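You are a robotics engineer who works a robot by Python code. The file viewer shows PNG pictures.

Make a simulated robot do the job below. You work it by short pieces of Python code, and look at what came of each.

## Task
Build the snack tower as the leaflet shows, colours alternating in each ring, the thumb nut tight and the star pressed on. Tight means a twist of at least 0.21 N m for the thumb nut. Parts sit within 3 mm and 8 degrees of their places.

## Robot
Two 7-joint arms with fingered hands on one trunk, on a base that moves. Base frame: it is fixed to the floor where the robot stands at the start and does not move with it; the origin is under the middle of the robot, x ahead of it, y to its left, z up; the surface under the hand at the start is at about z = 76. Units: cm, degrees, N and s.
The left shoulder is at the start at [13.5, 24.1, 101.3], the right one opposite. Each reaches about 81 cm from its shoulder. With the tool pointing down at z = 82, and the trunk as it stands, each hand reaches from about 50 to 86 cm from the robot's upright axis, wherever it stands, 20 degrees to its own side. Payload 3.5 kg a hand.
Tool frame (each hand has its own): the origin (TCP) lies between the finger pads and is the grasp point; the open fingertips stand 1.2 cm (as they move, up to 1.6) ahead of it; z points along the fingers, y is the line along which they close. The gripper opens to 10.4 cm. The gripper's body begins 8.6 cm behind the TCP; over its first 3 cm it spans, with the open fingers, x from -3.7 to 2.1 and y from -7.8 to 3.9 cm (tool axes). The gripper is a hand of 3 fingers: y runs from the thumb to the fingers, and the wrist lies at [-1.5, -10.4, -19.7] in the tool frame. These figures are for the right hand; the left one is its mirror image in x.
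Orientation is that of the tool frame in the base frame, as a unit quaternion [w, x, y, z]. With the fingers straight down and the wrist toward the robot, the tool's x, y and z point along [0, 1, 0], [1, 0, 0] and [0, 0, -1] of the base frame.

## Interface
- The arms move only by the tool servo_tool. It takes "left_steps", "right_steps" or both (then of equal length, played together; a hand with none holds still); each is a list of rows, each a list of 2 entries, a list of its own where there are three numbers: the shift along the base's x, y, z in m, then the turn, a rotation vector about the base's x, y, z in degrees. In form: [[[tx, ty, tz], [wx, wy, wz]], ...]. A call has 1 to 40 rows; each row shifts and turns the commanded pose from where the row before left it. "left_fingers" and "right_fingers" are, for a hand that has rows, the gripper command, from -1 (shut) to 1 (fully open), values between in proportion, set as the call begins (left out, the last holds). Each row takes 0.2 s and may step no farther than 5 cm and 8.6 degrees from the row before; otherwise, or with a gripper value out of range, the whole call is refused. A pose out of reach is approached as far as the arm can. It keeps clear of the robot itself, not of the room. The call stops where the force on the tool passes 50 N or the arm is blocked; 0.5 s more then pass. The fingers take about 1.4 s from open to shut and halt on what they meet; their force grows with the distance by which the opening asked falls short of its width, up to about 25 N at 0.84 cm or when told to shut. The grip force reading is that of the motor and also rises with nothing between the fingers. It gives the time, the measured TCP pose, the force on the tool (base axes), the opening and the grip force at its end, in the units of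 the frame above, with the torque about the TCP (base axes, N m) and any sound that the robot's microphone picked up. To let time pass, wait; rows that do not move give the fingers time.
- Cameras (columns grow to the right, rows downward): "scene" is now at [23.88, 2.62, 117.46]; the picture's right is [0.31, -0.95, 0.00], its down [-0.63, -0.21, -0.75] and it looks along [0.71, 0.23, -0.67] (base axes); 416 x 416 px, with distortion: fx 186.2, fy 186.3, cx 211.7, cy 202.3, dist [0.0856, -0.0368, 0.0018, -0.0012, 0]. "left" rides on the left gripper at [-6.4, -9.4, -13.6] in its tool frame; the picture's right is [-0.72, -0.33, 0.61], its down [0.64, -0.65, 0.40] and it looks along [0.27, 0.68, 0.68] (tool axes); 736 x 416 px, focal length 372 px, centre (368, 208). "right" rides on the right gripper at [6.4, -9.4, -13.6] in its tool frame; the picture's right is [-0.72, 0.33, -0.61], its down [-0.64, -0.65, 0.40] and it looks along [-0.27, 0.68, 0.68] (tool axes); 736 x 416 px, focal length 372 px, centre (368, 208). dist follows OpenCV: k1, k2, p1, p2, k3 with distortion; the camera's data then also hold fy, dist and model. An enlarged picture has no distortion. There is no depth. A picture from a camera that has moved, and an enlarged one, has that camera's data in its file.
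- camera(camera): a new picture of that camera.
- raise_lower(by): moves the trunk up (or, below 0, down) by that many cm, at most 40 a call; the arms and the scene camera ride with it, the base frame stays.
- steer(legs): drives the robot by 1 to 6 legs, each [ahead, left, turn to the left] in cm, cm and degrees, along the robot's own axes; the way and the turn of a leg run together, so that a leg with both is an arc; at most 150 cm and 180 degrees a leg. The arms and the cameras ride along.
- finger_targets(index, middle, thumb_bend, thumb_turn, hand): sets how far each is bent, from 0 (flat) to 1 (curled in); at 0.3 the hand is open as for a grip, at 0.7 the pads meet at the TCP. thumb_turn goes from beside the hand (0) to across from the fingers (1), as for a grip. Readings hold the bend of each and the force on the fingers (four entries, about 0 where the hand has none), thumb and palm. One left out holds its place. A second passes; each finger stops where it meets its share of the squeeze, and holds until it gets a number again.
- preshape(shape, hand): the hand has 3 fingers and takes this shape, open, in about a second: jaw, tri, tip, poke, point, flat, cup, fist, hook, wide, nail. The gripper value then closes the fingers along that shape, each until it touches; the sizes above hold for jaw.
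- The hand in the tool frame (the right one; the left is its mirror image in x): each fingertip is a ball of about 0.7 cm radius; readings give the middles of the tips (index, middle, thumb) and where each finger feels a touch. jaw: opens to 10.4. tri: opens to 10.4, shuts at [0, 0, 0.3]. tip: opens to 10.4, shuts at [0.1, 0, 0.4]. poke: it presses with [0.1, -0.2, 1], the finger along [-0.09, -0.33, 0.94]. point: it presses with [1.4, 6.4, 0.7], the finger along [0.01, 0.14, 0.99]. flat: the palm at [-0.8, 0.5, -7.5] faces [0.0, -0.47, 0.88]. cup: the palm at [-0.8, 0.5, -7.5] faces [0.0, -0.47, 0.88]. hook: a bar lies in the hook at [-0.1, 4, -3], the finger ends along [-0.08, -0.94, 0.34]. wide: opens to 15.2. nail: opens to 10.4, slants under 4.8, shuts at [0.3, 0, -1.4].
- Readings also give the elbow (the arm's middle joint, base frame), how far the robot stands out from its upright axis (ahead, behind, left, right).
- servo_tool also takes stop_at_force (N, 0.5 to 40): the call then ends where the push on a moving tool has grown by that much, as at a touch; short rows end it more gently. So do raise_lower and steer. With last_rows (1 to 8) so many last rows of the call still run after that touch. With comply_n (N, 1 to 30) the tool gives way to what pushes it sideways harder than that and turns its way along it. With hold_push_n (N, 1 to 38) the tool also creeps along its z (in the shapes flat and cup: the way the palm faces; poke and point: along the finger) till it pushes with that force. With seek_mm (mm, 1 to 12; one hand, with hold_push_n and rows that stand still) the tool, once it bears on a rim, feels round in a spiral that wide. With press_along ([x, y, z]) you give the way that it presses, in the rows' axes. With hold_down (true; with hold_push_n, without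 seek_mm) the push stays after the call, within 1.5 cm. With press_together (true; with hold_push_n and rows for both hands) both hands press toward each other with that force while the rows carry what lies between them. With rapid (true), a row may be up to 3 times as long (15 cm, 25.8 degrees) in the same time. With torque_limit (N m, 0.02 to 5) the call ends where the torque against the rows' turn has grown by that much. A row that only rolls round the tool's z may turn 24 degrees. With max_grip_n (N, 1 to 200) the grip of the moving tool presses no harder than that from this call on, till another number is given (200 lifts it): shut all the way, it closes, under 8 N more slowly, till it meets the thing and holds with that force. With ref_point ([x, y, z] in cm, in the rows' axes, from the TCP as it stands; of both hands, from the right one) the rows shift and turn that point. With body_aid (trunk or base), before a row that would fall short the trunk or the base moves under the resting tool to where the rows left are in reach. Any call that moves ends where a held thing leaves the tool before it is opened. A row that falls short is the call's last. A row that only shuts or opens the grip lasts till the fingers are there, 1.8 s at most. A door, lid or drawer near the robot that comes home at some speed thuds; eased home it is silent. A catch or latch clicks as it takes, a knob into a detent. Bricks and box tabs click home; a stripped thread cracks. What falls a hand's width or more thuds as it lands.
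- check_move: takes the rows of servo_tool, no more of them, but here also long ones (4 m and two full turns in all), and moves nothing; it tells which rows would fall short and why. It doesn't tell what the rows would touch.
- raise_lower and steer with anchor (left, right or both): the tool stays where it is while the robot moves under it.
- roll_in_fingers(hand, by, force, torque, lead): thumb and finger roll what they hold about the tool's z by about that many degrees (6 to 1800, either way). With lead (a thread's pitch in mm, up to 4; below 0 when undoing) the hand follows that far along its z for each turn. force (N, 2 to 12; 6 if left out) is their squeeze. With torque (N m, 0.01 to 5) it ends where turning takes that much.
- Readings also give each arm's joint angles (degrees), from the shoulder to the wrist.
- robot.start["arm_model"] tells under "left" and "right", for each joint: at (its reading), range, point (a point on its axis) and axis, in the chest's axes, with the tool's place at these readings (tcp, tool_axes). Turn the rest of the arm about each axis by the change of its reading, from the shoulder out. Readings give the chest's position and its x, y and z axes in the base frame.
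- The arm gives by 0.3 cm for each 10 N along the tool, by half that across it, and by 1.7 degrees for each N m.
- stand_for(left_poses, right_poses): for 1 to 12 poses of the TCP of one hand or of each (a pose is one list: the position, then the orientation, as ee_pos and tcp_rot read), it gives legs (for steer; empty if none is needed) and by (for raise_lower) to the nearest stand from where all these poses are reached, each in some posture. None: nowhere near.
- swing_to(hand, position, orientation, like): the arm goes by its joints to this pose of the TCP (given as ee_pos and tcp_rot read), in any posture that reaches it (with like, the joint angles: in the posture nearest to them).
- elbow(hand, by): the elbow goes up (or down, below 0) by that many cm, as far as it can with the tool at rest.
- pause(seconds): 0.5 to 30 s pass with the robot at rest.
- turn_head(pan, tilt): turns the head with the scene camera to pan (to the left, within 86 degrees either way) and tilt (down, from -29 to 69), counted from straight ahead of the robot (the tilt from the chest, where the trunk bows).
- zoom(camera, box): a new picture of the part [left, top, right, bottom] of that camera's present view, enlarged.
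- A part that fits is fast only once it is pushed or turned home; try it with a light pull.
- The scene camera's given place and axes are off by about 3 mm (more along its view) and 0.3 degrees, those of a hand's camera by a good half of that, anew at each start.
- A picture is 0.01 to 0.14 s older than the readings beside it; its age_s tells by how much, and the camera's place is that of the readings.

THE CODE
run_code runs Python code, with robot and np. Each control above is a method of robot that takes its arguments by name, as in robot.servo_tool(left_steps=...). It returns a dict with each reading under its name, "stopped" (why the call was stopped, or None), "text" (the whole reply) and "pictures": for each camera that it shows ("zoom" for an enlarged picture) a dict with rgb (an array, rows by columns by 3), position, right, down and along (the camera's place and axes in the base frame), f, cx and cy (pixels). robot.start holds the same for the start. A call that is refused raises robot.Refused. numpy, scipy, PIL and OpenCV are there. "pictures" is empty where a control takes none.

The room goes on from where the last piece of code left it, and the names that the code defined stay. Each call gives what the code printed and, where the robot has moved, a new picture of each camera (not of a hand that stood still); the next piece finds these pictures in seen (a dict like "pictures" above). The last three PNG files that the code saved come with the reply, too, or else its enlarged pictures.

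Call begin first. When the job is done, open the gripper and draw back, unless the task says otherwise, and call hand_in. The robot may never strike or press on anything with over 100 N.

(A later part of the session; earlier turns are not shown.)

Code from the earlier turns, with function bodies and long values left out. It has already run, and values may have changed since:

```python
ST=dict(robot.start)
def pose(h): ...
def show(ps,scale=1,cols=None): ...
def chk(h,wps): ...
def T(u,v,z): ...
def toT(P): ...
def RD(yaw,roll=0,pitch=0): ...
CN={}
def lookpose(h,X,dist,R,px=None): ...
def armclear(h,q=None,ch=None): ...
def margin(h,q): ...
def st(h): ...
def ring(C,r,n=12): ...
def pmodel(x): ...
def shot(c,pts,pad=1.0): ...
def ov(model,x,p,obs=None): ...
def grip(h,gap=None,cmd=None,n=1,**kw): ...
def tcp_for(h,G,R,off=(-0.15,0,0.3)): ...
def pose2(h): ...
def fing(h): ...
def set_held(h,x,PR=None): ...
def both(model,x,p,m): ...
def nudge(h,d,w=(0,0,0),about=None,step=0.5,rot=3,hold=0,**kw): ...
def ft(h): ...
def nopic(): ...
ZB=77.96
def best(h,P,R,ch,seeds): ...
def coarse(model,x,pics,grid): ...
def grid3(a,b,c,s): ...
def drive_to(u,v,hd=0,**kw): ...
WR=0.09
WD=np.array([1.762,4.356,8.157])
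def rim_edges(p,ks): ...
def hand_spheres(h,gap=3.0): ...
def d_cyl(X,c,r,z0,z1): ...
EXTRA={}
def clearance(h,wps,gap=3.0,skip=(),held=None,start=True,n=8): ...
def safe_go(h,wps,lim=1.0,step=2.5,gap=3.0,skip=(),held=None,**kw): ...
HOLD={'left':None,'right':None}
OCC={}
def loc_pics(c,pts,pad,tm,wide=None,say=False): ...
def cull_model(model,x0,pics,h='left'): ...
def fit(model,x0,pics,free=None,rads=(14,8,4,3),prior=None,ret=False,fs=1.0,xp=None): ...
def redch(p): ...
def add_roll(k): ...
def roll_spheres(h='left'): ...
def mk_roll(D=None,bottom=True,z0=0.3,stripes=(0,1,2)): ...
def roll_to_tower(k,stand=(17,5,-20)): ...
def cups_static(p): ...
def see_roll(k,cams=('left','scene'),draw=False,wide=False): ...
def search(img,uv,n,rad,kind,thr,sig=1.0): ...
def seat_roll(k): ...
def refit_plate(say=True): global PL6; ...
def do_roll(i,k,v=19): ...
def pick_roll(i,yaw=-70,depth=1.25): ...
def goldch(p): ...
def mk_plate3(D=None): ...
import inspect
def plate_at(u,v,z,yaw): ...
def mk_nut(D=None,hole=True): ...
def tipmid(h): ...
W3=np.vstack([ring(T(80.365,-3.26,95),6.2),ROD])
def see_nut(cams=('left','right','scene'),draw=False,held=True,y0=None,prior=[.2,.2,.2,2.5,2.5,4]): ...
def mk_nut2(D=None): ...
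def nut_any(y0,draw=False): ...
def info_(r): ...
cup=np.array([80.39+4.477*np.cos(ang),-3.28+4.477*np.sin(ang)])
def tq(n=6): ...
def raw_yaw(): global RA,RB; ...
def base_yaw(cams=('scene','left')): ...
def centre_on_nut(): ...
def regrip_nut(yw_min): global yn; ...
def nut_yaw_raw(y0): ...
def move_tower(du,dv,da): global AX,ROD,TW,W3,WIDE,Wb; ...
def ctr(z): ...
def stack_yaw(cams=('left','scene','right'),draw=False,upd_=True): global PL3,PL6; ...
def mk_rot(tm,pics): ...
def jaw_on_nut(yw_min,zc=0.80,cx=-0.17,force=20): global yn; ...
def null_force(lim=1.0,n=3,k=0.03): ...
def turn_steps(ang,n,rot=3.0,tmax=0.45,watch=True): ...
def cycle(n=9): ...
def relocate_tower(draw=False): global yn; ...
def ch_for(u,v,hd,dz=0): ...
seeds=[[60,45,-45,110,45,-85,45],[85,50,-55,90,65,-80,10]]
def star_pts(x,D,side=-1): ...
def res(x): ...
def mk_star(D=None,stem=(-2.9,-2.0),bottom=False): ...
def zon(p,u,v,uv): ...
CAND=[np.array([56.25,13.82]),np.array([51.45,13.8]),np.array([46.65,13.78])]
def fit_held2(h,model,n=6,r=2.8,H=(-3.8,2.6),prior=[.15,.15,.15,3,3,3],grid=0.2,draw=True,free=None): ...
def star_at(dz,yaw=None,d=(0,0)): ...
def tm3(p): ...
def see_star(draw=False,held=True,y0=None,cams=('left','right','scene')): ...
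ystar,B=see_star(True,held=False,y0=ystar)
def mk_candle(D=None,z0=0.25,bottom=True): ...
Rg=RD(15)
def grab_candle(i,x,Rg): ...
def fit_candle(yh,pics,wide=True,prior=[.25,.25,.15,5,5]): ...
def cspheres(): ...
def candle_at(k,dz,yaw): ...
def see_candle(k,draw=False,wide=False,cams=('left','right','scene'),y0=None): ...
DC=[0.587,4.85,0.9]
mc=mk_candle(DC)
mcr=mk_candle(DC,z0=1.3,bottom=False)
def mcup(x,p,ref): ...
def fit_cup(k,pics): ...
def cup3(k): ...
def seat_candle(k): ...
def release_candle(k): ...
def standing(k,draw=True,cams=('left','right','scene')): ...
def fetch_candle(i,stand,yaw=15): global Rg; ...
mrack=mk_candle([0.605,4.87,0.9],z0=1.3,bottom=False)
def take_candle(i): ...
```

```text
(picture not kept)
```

```python
def hands_gap(P,R):
    A=hand_spheres('right',2.2); B=hand_spheres('left',3.5); Pl,Rl=pose('left')
    a=A[:,:3]@R.T+P; b=B[:,:3]@Rl.T+Pl
    return float((np.linalg.norm(a[:,None]-b[None],axis=2)-A[:,3][:,None]-B[:,3][None]).min())
def bring_candle(k,yaw,stand):
    r=safe_go('right',[(T(55,8,100),RD(15)),(T(62,-4,111),RD(15))],lim=1.0,step=2.0,gap=0.6,held=HOLD['right'])
    drive_to(*stand); st('right')
    Wc=[candle_at(k,12,yaw),candle_at(k,3.0,yaw)]
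    g=[hands_gap(*w) for w in Wc+[candle_at(k,0,yaw)]]; print(clearance('right',Wc,0.6,held=HOLD['right']),g); assert min(g)>2.5
    assert chk('right',Wc+[candle_at(k,-0.4,yaw)])['text'].startswith('every')
    r=safe_go('right',Wc,lim=0.8,step=1.5,gap=0.6,held=HOLD['right']); st('right')
    return see_candle(k,True,True)
DC=[0.595,4.87,0.9]; mc=mk_candle(DC); mcr=mk_candle(DC,z0=1.3,bottom=False)
y,d=bring_candle(0,-28,(18,27,2)); nopic()
```

```text
base now (table) [18.25 27.17] 2.1999999999999993
right T [ 72.03  -0.86 110.98] rv [-0.2 -0.2 15. ] F [1.0, 0.6, 0.0] gap 0.53 grip 7.0 q [ 74  52 -32 107  66 -97  24] elb [ 45.5 -18.9 112.8] wr [ 62.2  -5.1 130.5]
[('topstar', 1.7), ('nut', 2.4), ('p3', 2.8)] [9.893161352815966, 4.32456381328788, 4.06317078712961]
right T [ 82.68   0.05 101.9 ] rv [ -3.1  -2.1 -27.9] F [0.6, 0.9, -0.2] gap 0.52 grip 7.2 q [ 76  34 -50  85  29 -98  58] elb [ 51.4 -10.6 110.6] wr [ 72.3   4.8 121. ]
candle to go [ 0.1   0.32 -3.02] tilt [-3.    0.81] {'n': 109, 'inl': 106, 'med': 0.36}
at 1629 s; pictures: scene, right, left, v232.png, v233.png
```

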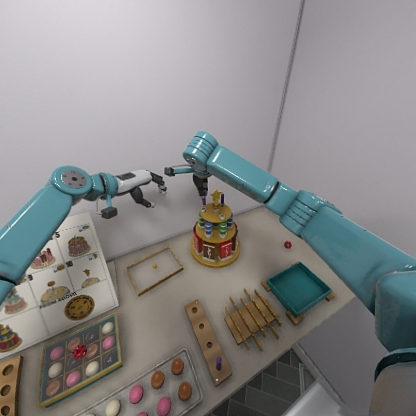

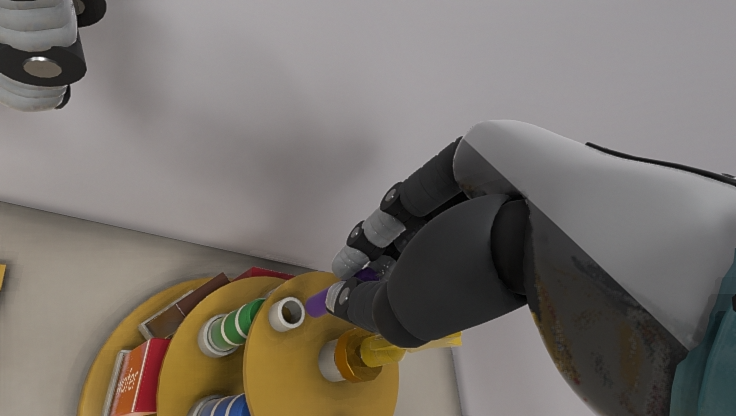

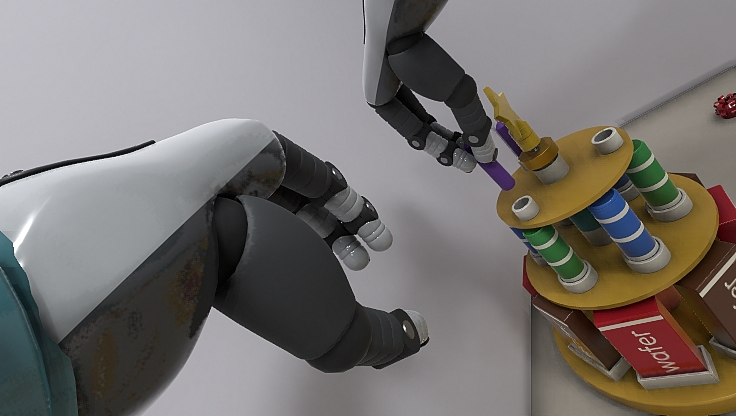

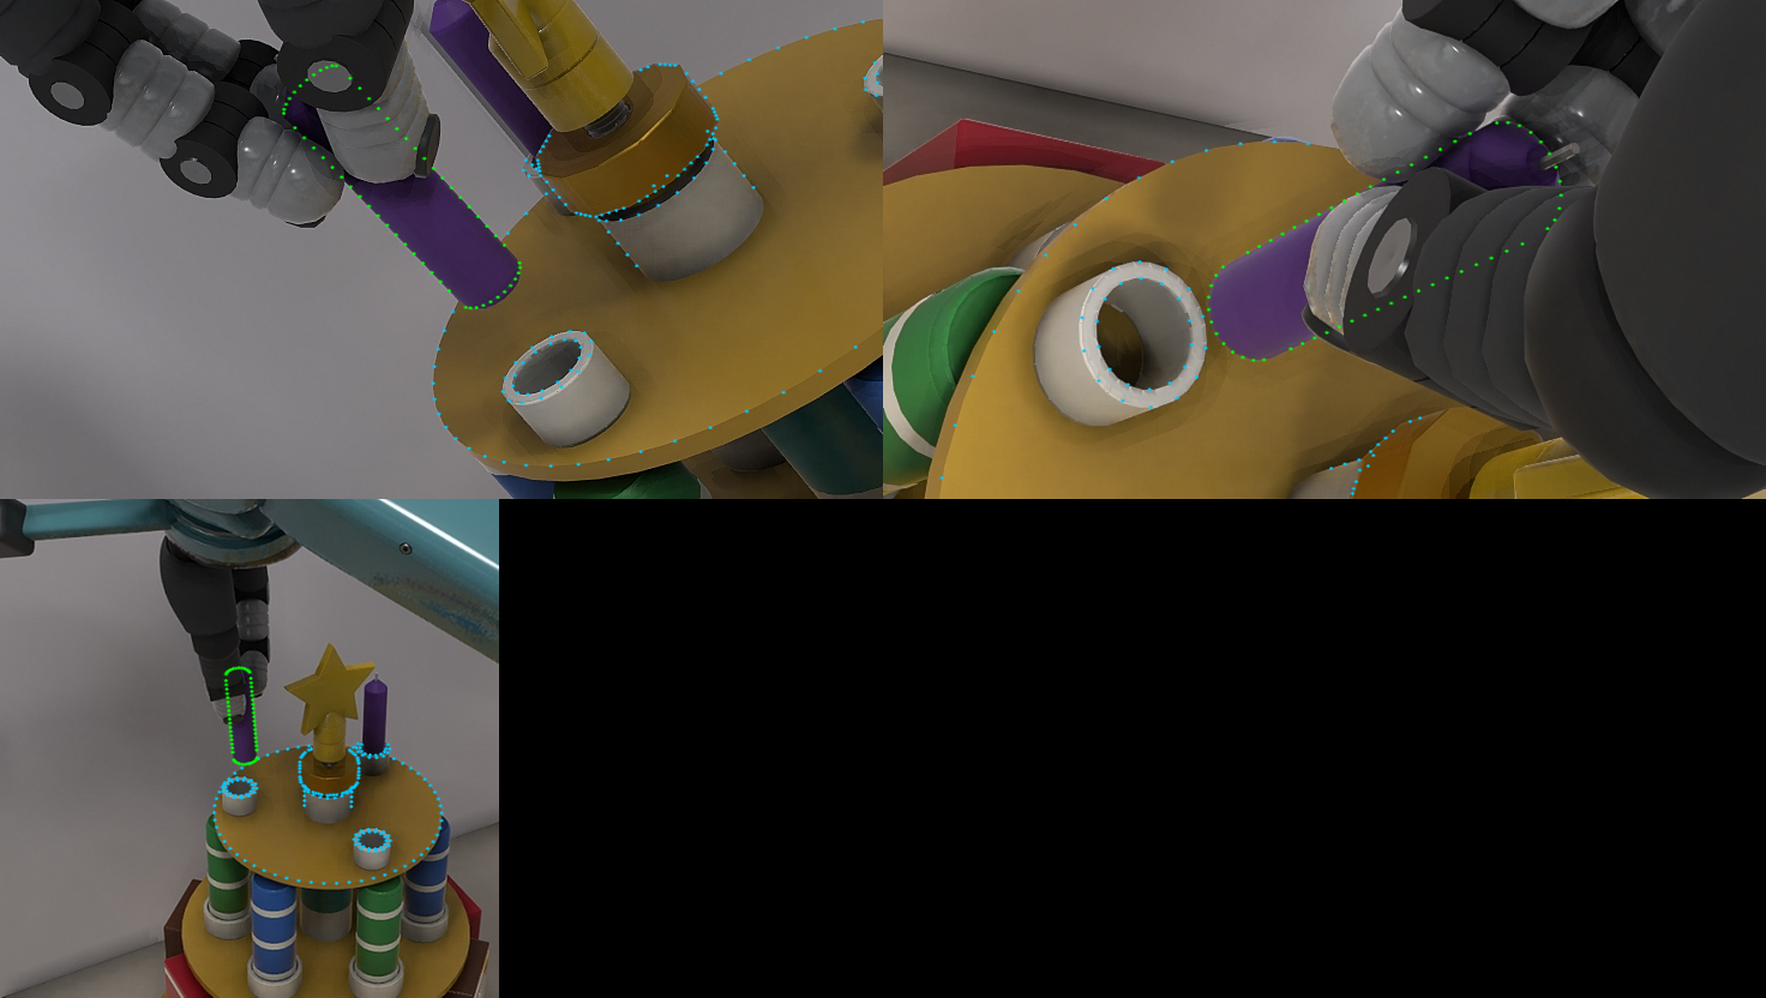

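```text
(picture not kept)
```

```python
def seat_candle(k):
    for i in range(8):
        y,d=see_candle(k); assert np.abs(d[:2]).max()<0.6
        okw=np.abs(y[3:]).max()<1.2
        if np.hypot(d[0],d[1])<0.045 and okw and d[2]>-1.75: break
        g=0.85 if i==0 else 0.65
        nudge('right',[g*d[0],g*d[1],(d[2]+1.5) if abs(d[2]+1.5)>0.15 else 0],[0,0,0] if okw else [-g*y[3],-g*y[4],0],about=T(*y[:3]),hold=2)
    z0=pose2('right')[0][2]
    r=nudge('right',[0,0,d[2]-0.3],step=0.08,stop_at_force=2.0); ft('right')
    dz=z0-pose2('right')[0][2]; print('went down %.2f of %.2f'%(dz,-d[2]))
    pts=np.vstack([ring(T(*cup3(k)),1.5),ring(T(*cup3(k))+[0,0,5.5],1.5)])
    show([shot(c,pts,0.3)['rgb'] for c in('left','right')],1.2)
    return -d[2]-dz
rest=seat_candle(0); nopic()
```

```text
candle to go [ 0.1   0.32 -3.02] tilt [-2.89  0.86] {'n': 107, 'inl': 103, 'med': 0.37}
candle to go [ 0.01 -0.03 -1.4 ] tilt [-0.23  0.37] {'n': 105, 'inl': 98, 'med': 0.3}
STOPPED: stopped in row 19 (right hand): the force on the tool changed by as much as was asked; the commanded pose now lies on the row's line, as far along as the tool got
right [82.68  0.18 99.11] F [ 0.32 -0.55  1.3 ] T [-0.02  0.   -0.02] gap 0.54 [2.0, 4.4, 0.0, 0.1, 5.0, 0.1]
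went down 1.16 of 1.40
at 1634 s; pictures: scene, right, v234.png, v235.png
```

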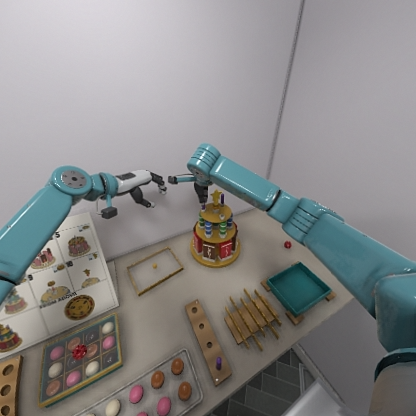

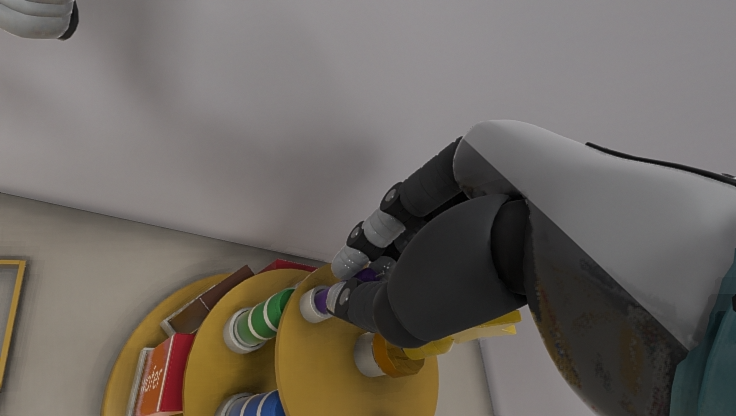

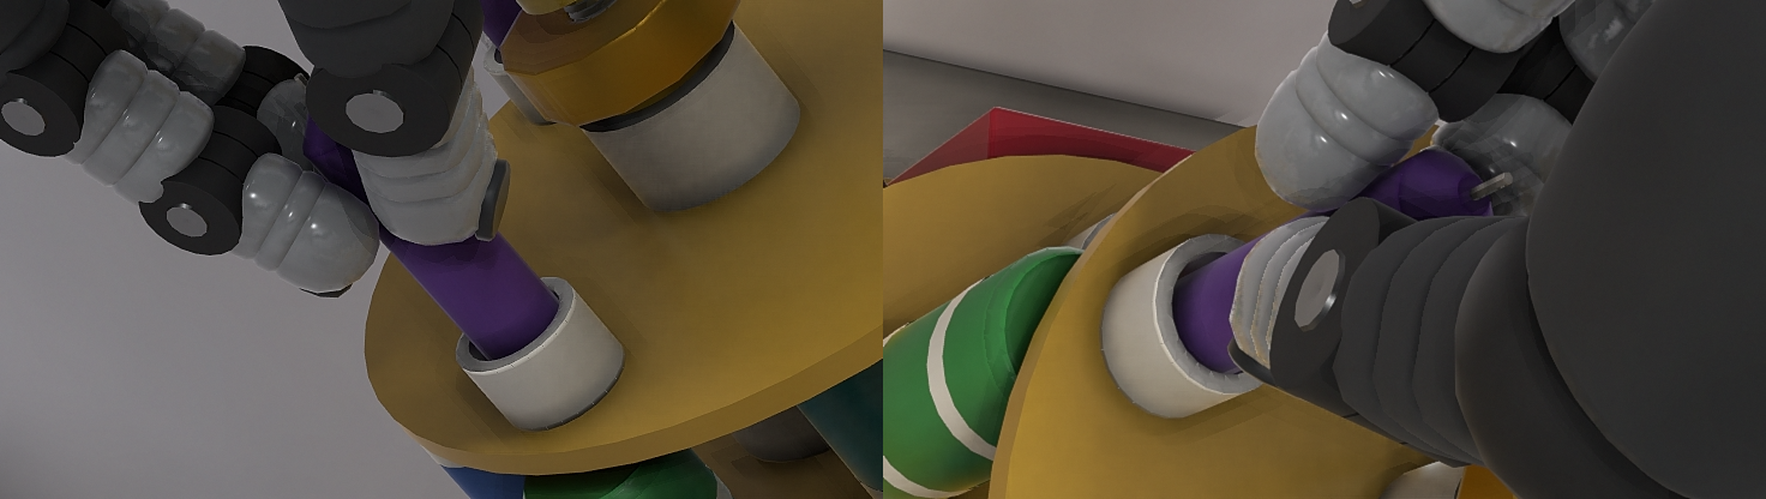

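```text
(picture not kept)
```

```python
release_candle(0); y=standing(0); OCC['cand0']=EXTRA['cand0']
r=safe_go('right',[(T(68,-2,111),RD(15))],lim=1.0,step=2.0,gap=2.3)
for stand in[(4,24,2),(2,24,2),(4,22,0)]:
    for yaw in(15,30):
        q,e=best('right',T(46.65,14,80.6),RD(yaw),ch_for(*stand),seeds); print(stand,yaw,q.round(),round(margin('right',q)),round(e,2))
nopic()
```

```text
right gap 2.21 grip 0.1 ff [0.1, 0.0, 0.0, 0.1, 0.0, 0.0] tips [[0.56, 1.68, 0.35], [-1.12, 1.66, 0.29], [-0.01, -1.77, 0.31]] F [-0.2, -0.3, 0.4]
candle 0 off [-0.02 -0.05  0.13] tilt [-0.09 -0.15] {'n': 141, 'inl': 140, 'med': 0.28}
(4, 24, 2) 15 [ 39.  38. -63. 123.  14. -79.  57.] 21 0.0
(4, 24, 2) 30 [ 48.  44. -72. 121.  25. -65.  48.] 23 0.0
(2, 24, 2) 15 [ 41.  37. -62. 119.  16. -77.  55.] 25 0.0
(2, 24, 2) 30 [ 50.  43. -71. 117.  27. -64.  46.] 27 0.01
(4, 22, 0) 15 [ 42.  32. -66. 119.  14. -80.  56.] 25 0.0
(4, 22, 0) 30 [ 50.  38. -73. 118.  24. -67.  48.] 26 0.0
at 1642 s; pictures: scene, right, v236.png, v237.png
```

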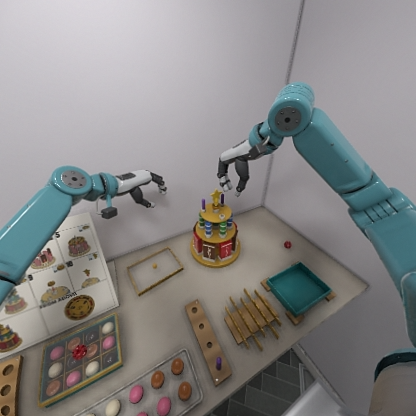

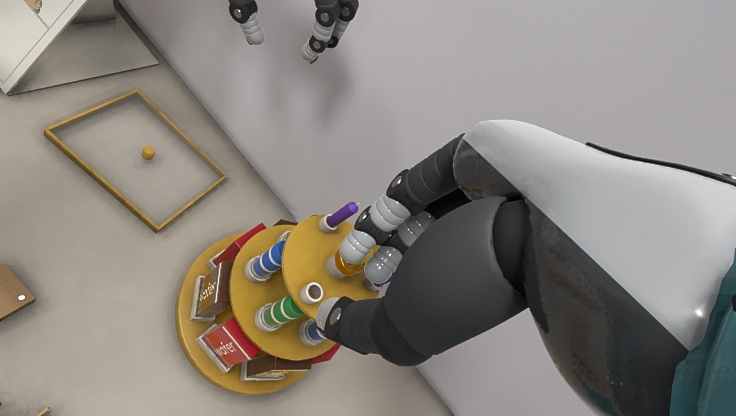

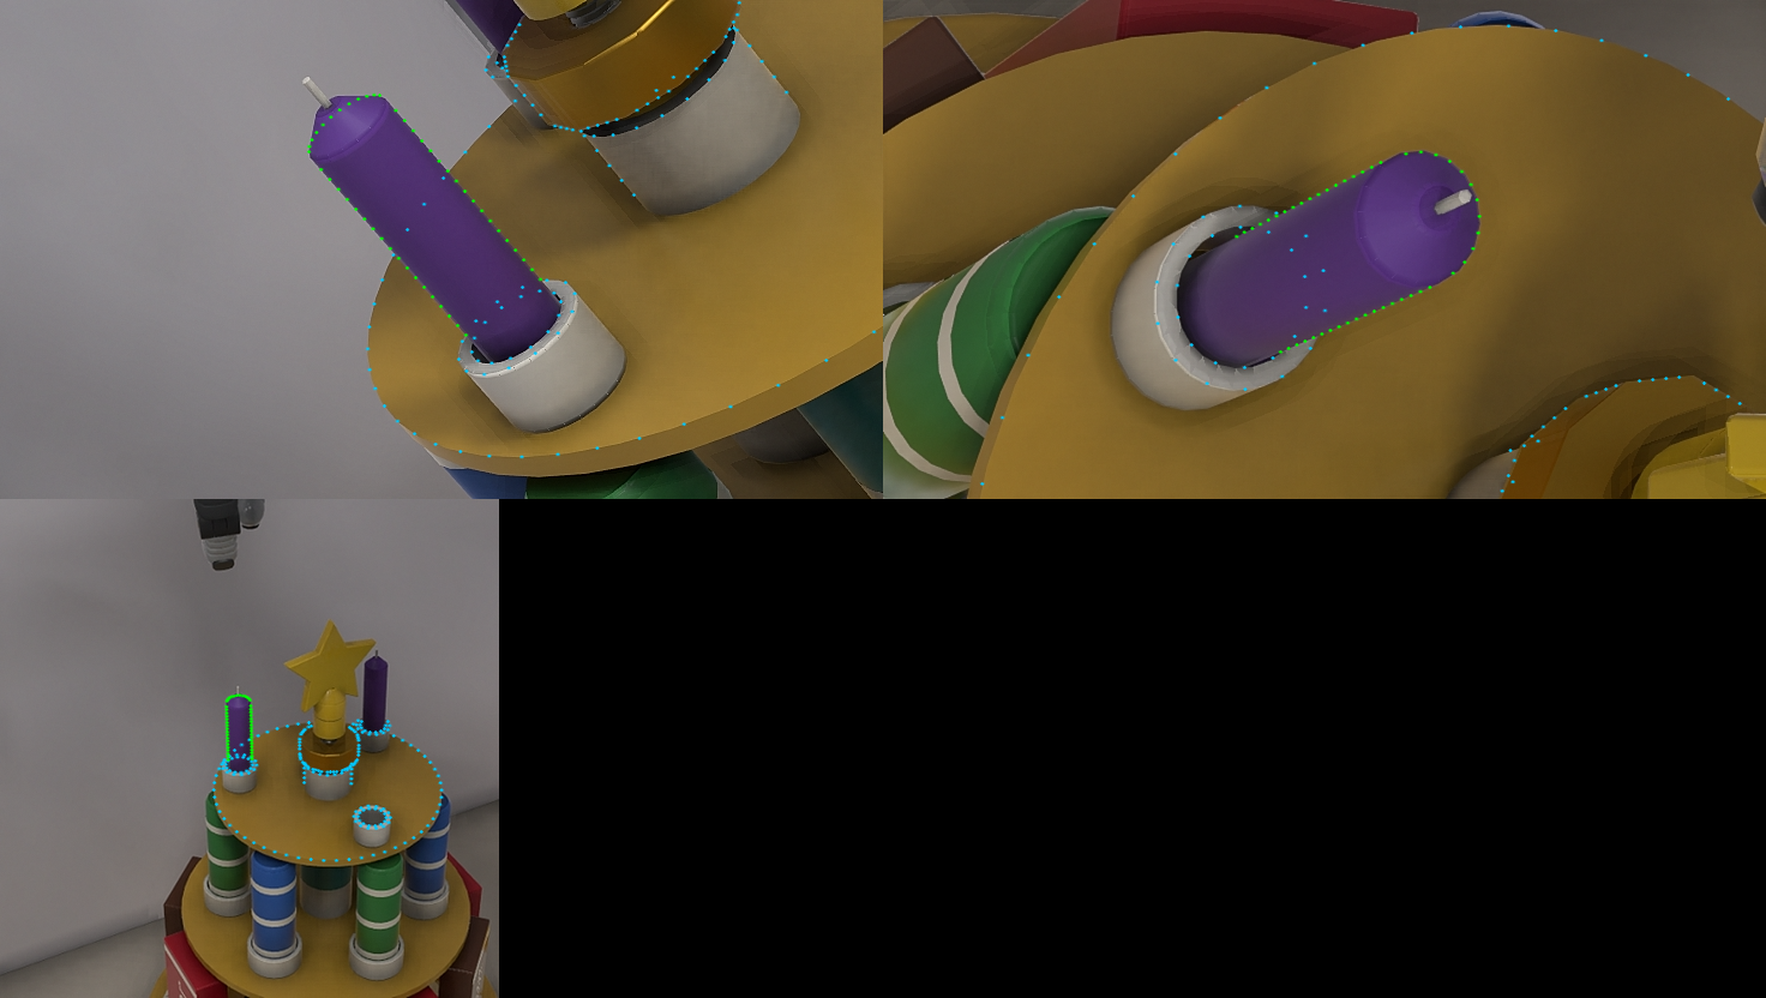

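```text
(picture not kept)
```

```python
i=2; drive_to(4.5,23,1); Rg=RD(22); G=T(CAND[i][0],CAND[i][1],80.3); Pg=tcp_for('right',G,Rg,off=(-0.2,0,0.33))
t=chk('right',[(Pg+[2,-3,16],Rg),(Pg+[0,0,5.5],Rg),(Pg,Rg)])['text']; assert t.startswith('every'),t
r=safe_go('right',[(Pg+[2,-3,16],Rg),(Pg+[0,0,5.5],Rg)],lim=1.0,step=2.0,gap=2.3); st('right')
del EXTRA['candles']
take_candle(2); nopic()
```

```text
base now (table) [ 3.86 23.08] 0.8999999999999986
right T [46.43 13.77 86.06] rv [-0.2  0.2 22.1] F [-0.6, 1.1, -0.3] gap 2.21 grip 0.0 q [ 42  36 -58 128  23 -85  48] elb [ 27.7 -16.5  98.5] wr [ 37.5   8.6 105.9]
rack [46.56 13.81 76.33  0.    0.  ] {'n': 48, 'inl': 46, 'med': 0.8}
right [46.58 14.23 80.73] F [-0.01  0.61 -0.7 ] T [ 0.   -0.04  0.01] gap 2.21 [0.1, 0.1, 0.1, 0.1, 0.0, 0.0]
right gap 0.32 grip 5.1 ff [1.5, 4.2, 0.1, 0.0, 3.9, 0.0] tips [[0.56, 0.38, 0.33], [-1.13, 1.19, 0.41], [0.09, -0.92, 0.22]] F [-0.8, 0.0, 0.3]
right gap 0.34 grip 5.1 ff [1.8, 4.4, 0.0, 0.1, 3.7, 0.0] tips [[0.56, 0.38, 0.33], [-1.12, 0.97, 0.37], [0.09, -0.92, 0.22]] F [0.1, -0.1, 0.2]
held [ 0.08  0.15  0.07  1.15 -1.47] {'n': 27, 'inl': 27, 'med': 0.2}
at 1657 s; pictures: scene, right, left, v238.png, v239.png
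```

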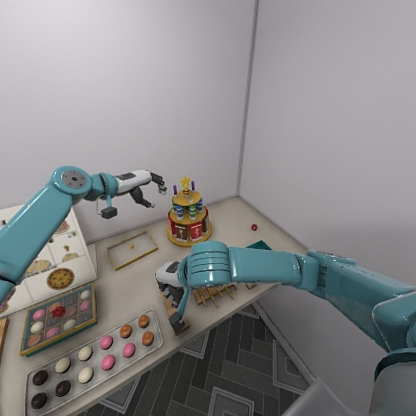

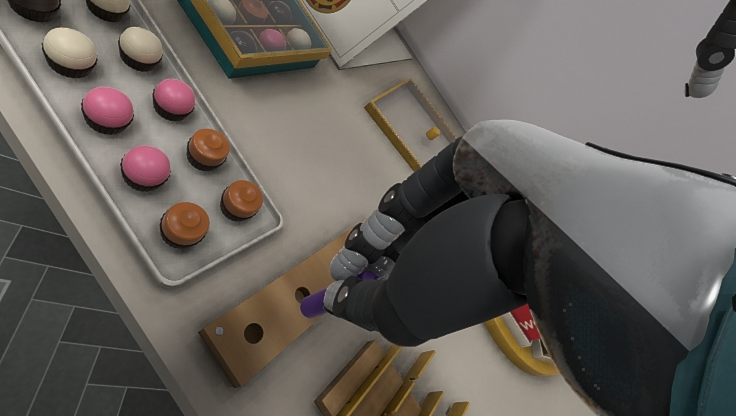

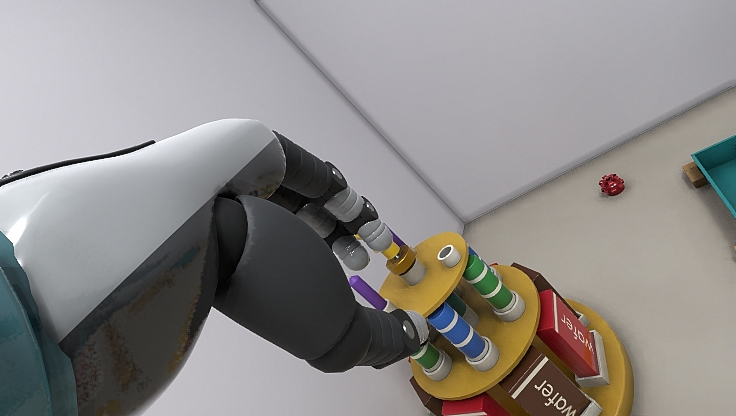

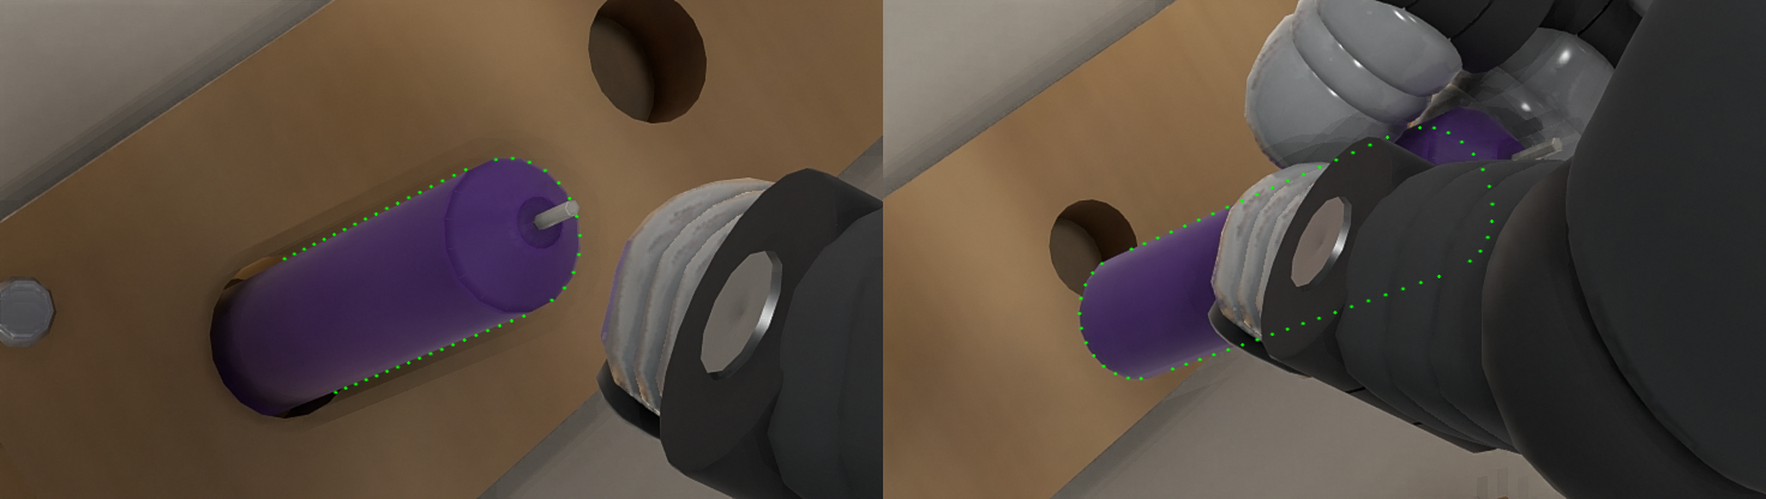

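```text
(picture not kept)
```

```python
def bring_candle(k,yaw,stand):
    r=safe_go('right',[(T(50,8,100),RD(22)),(T(56,-5,110),RD(25))],lim=1.0,step=2.0,gap=0.6,held=HOLD['right'])
    drive_to(*stand); st('right')
    Wc=[candle_at(k,11,yaw),candle_at(k,3.0,yaw)]
    g=[hands_gap(*w) for w in Wc+[candle_at(k,0,yaw)]]; print(clearance('right',Wc,0.6,held=HOLD['right']),g); assert min(g)>2.5
    assert chk('right',Wc+[candle_at(k,-0.4,yaw)])['text'].startswith('every')
    r=safe_go('right',Wc,lim=0.8,step=1.5,gap=0.6,held=HOLD['right']); st('right')
    return see_candle(k,True,True)
y,d=bring_candle(1,75,(17.5,24,2)); fing('right'); nopic()
```

```text
base now (table) [17.97 24.17] 1.6999999999999993
right T [ 70.33  -3.36 110.05] rv [ 0.1 -0.1 25.6] F [0.2, 0.6, 0.1] gap 0.32 grip 7.7 q [ 69  53 -28 109  71 -95  15] elb [ 44.5 -22.5 111.7] wr [ 61.4  -9.2 129.6]
[('topstar', 1.8), ('nut', 2.4), ('p3', 2.8)] [11.15736923242148, 9.861826955230502, 9.832465121859796]
right T [ 75.84  -3.87 102.03] rv [-1.8  1.2 75.3] F [0.7, 0.0, -0.2] gap 0.32 grip 7.1 q [ 73  39 -33  70  85 -98 -53] elb [ 49.2 -17.1 110.7] wr [ 74.6 -13.6 122.1]
candle to go [-0.29  0.12 -3.09] tilt [-2.94  3.85] {'n': 101, 'inl': 91, 'med': 0.54}
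right gap 0.32 grip 7.1 ff [1.4, 5.5, 0.0, 0.0, 5.3, 0.0] tips [[0.48, 0.36, 0.37], [-1.26, 0.95, 0.41], [-0.02, -0.91, 0.29]] F [0.7, 0.0, -0.2]
at 1666 s; pictures: scene, right, left, v240.png, v241.png
```

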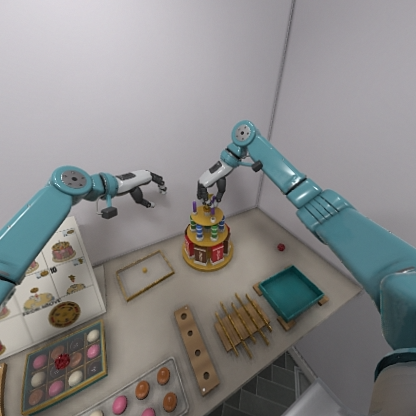

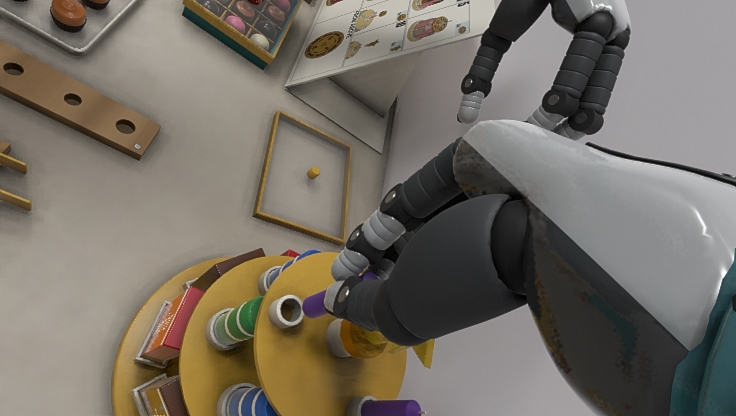

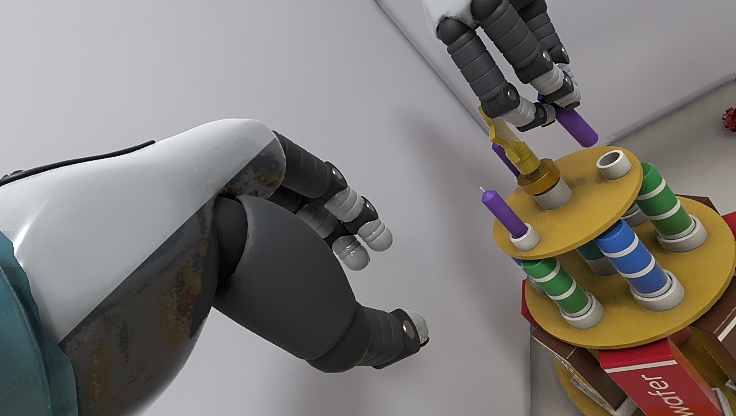

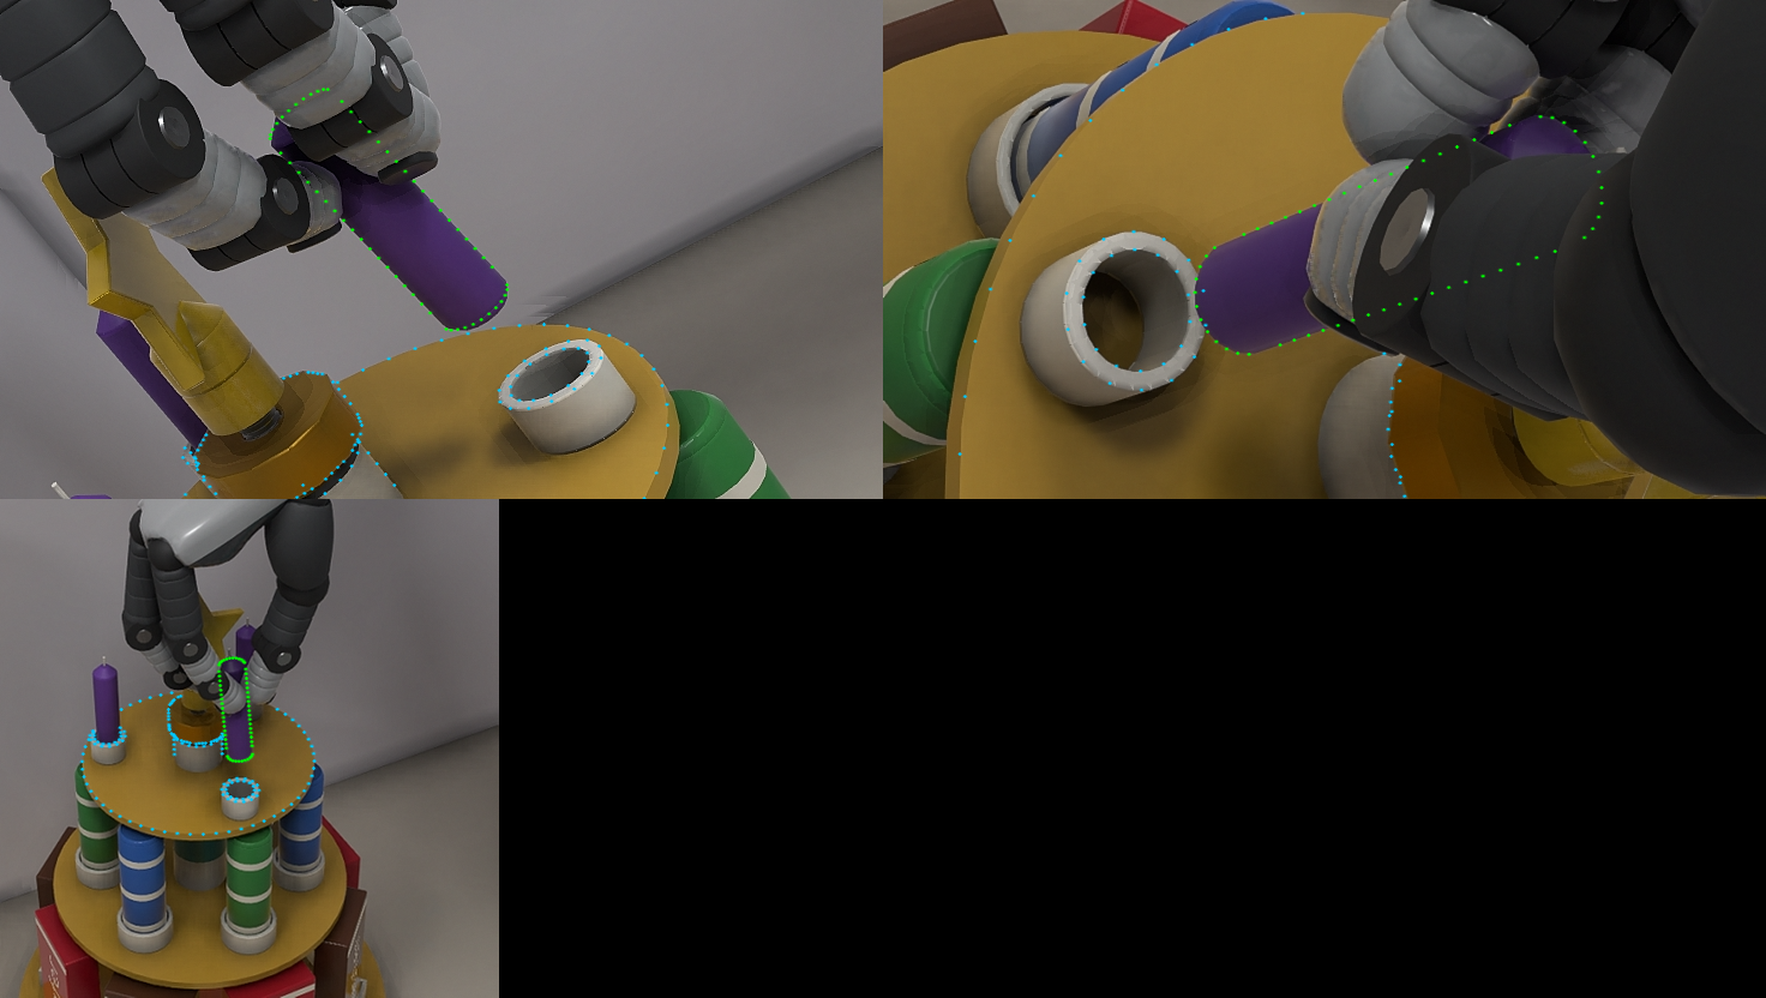

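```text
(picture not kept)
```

```python
rest=seat_candle(1); print(rest); nopic()
```

```text
candle to go [-0.3   0.11 -3.07] tilt [-2.86  3.45] {'n': 86, 'inl': 74, 'med': 0.6}
candle to go [ 0.01  0.09 -1.54] tilt [-1.76  1.72] {'n': 85, 'inl': 75, 'med': 0.54}
candle to go [ 0.1   0.02 -1.52] tilt [0.29 0.49] {'n': 86, 'inl': 77, 'med': 0.5}
candle to go [-0.    0.06 -1.51] tilt [-0.47  0.64] {'n': 81, 'inl': 74, 'med': 0.46}
candle to go [-0.05 -0.04 -1.51] tilt [-1.12  0.57] {'n': 80, 'inl': 74, 'med': 0.51}
candle to go [ 0.08 -0.01 -1.51] tilt [0.31 0.5 ] {'n': 92, 'inl': 82, 'med': 0.48}
candle to go [ 0.11 -0.06 -1.51] tilt [0.76 0.7 ] {'n': 87, 'inl': 79, 'med': 0.44}
candle to go [ 0.02 -0.   -1.51] tilt [0.   0.61] {'n': 83, 'inl': 76, 'med': 0.45}
STOPPED: stopped in row 21 (right hand): the force on the tool changed by as much as was asked; the commanded pose now lies on the row's line, as far along as the tool got
right [75.41 -3.99 99.14] F [-0.06 -0.4   0.4 ] T [ 0.04 -0.04 -0.02] gap 0.29 [1.7, 5.9, 0.1, 0.0, 5.6, 0.0]
went down 1.31 of 1.51
0.1964291228249948
at 1677 s; pictures: scene, right, v242.png, v243.png
```

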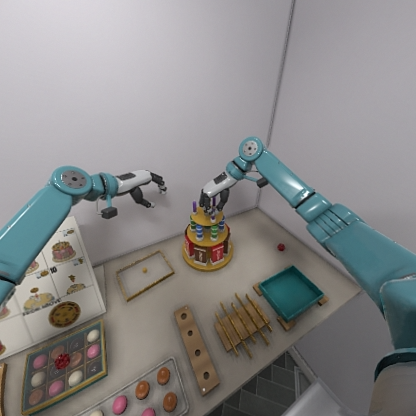

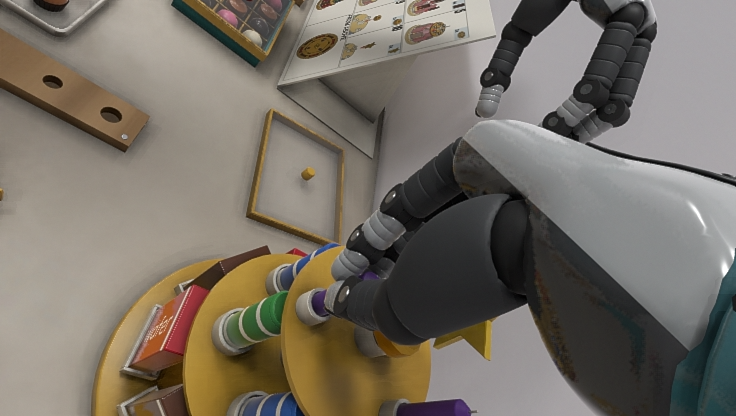

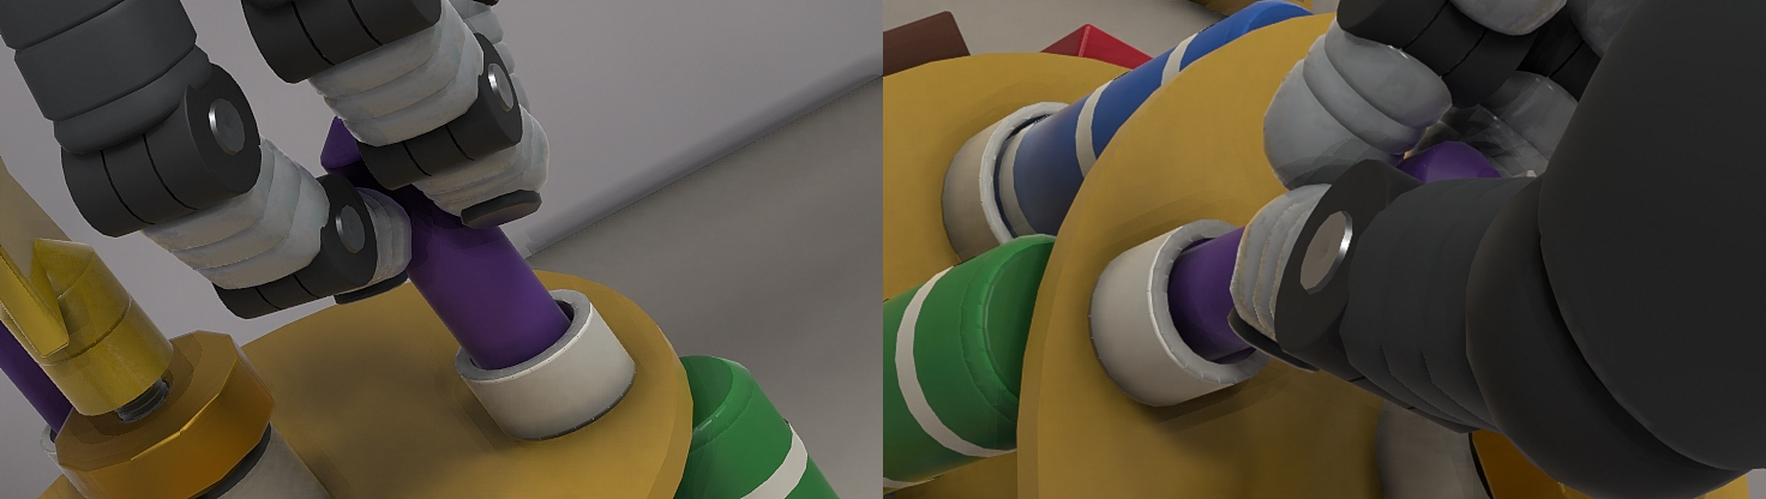

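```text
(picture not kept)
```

```python
release_candle(1); y=standing(1); OCC['cand1']=EXTRA['cand1']
keep={k:OCC.pop(k) for k in('cand0','cand1','cand2')}
for k in(0,2): standing(k,False)
OCC.update(keep); o=OCC.pop('star'); see_star(False,held=False,y0=ystar); OCC['star']=o
nopic()
```

```text
right gap 2.02 grip 0.2 ff [0.0, 0.0, 0.0, 0.0, 0.1, 0.1] tips [[0.63, 1.72, 0.36], [-1.01, 1.79, 0.45], [-0.05, -1.77, 0.39]] F [0.3, 0.6, -0.3]
candle 1 off [ 0.07 -0.    0.12] tilt [ 0.01 -0.  ] {'n': 142, 'inl': 141, 'med': 0.29}
candle 0 off [-0.02 -0.05  0.11] tilt [ 0.05 -0.09] {'n': 93, 'inl': 92, 'med': 0.38}
candle 2 off [-0.07  0.    0.12] tilt [ 0.11 -0.03] {'n': 89, 'inl': 88, 'med': 0.28}
mouth off [ 0.   -0.01 -1.  ] tilt [-0.16 -0.12] yaw rel 1.0 {'n': 182, 'inl': 173, 'med': 0.36} in tool [-4.42  0.57  7.93]
at 1683 s; pictures: scene, right, v244.png, v245.png
```

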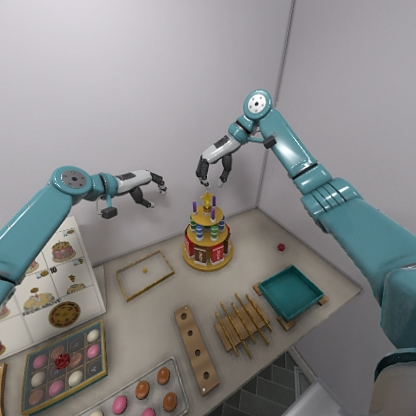

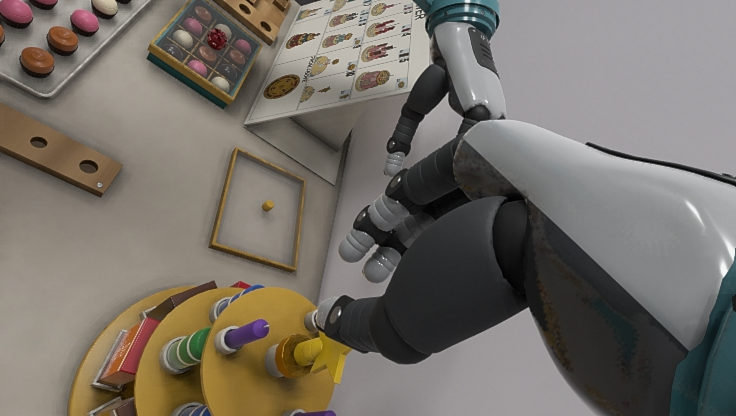

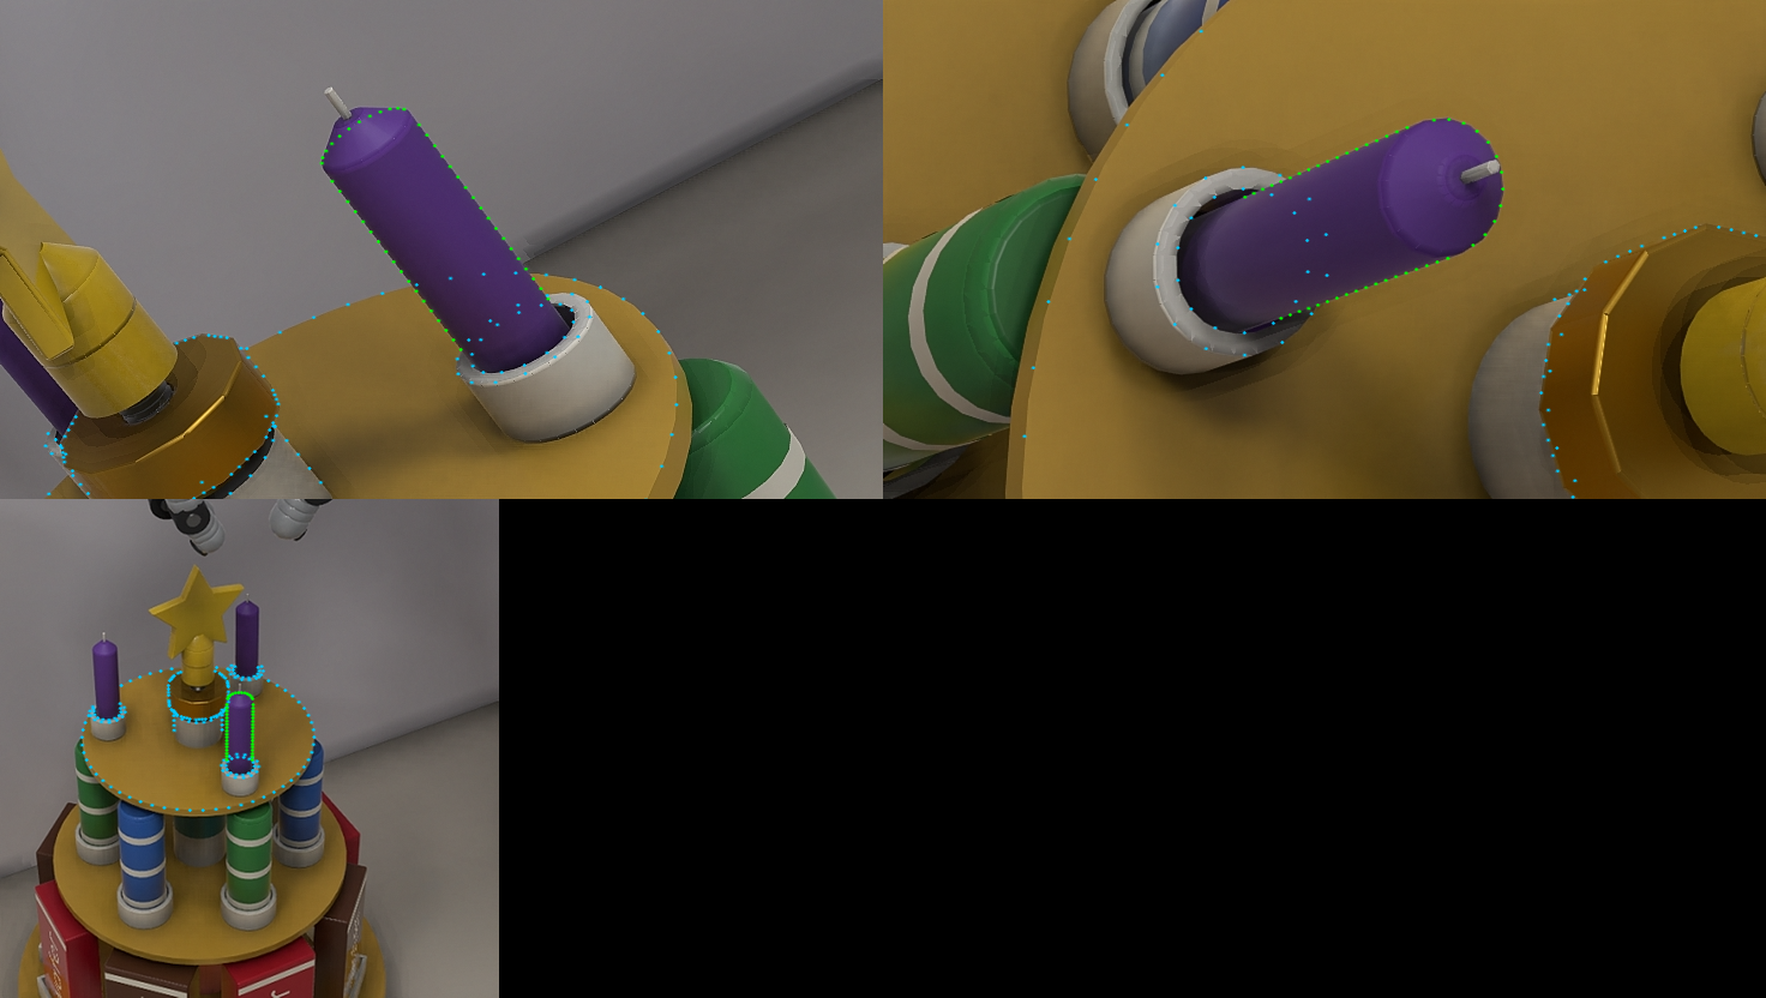

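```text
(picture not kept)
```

```python
print(list(OCC)); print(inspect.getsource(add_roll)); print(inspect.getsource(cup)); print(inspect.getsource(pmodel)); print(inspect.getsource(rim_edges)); print(WD,WR,ZB)
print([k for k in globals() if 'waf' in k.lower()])
TC=ctr(85)
cands=[]
for yaw,roll,pit,dist in[(30,10,-25,36),(60,15,-25,36),(85,10,-25,36),(95,0,-20,34)]:
    R=RD(yaw,roll,pit); P=lookpose('right',TC,dist,R,px=(200,200)); q,e=best('right',P,R,None,seeds+[ST['right_joint angles']])
    print(yaw,roll,pit,toT(P).round(1),'cam',toT(P+R@CN['right'][0]).round(1),clearance('right',[(P,R)],2.2,start=False),round(margin('right',q)),round(e,2),armclear('right',q))
nopic()
```

```text
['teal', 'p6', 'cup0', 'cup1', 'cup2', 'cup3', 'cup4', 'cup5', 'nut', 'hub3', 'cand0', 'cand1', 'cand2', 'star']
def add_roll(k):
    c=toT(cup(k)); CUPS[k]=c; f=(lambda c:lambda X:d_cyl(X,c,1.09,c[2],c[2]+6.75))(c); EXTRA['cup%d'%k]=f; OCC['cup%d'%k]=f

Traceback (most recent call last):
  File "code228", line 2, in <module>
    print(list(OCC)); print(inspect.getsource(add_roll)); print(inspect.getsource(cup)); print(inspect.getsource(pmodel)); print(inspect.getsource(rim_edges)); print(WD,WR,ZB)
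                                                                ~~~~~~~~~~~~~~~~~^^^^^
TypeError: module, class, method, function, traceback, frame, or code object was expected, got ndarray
at 1683 s; pictures: none, as the robot has not moved
```

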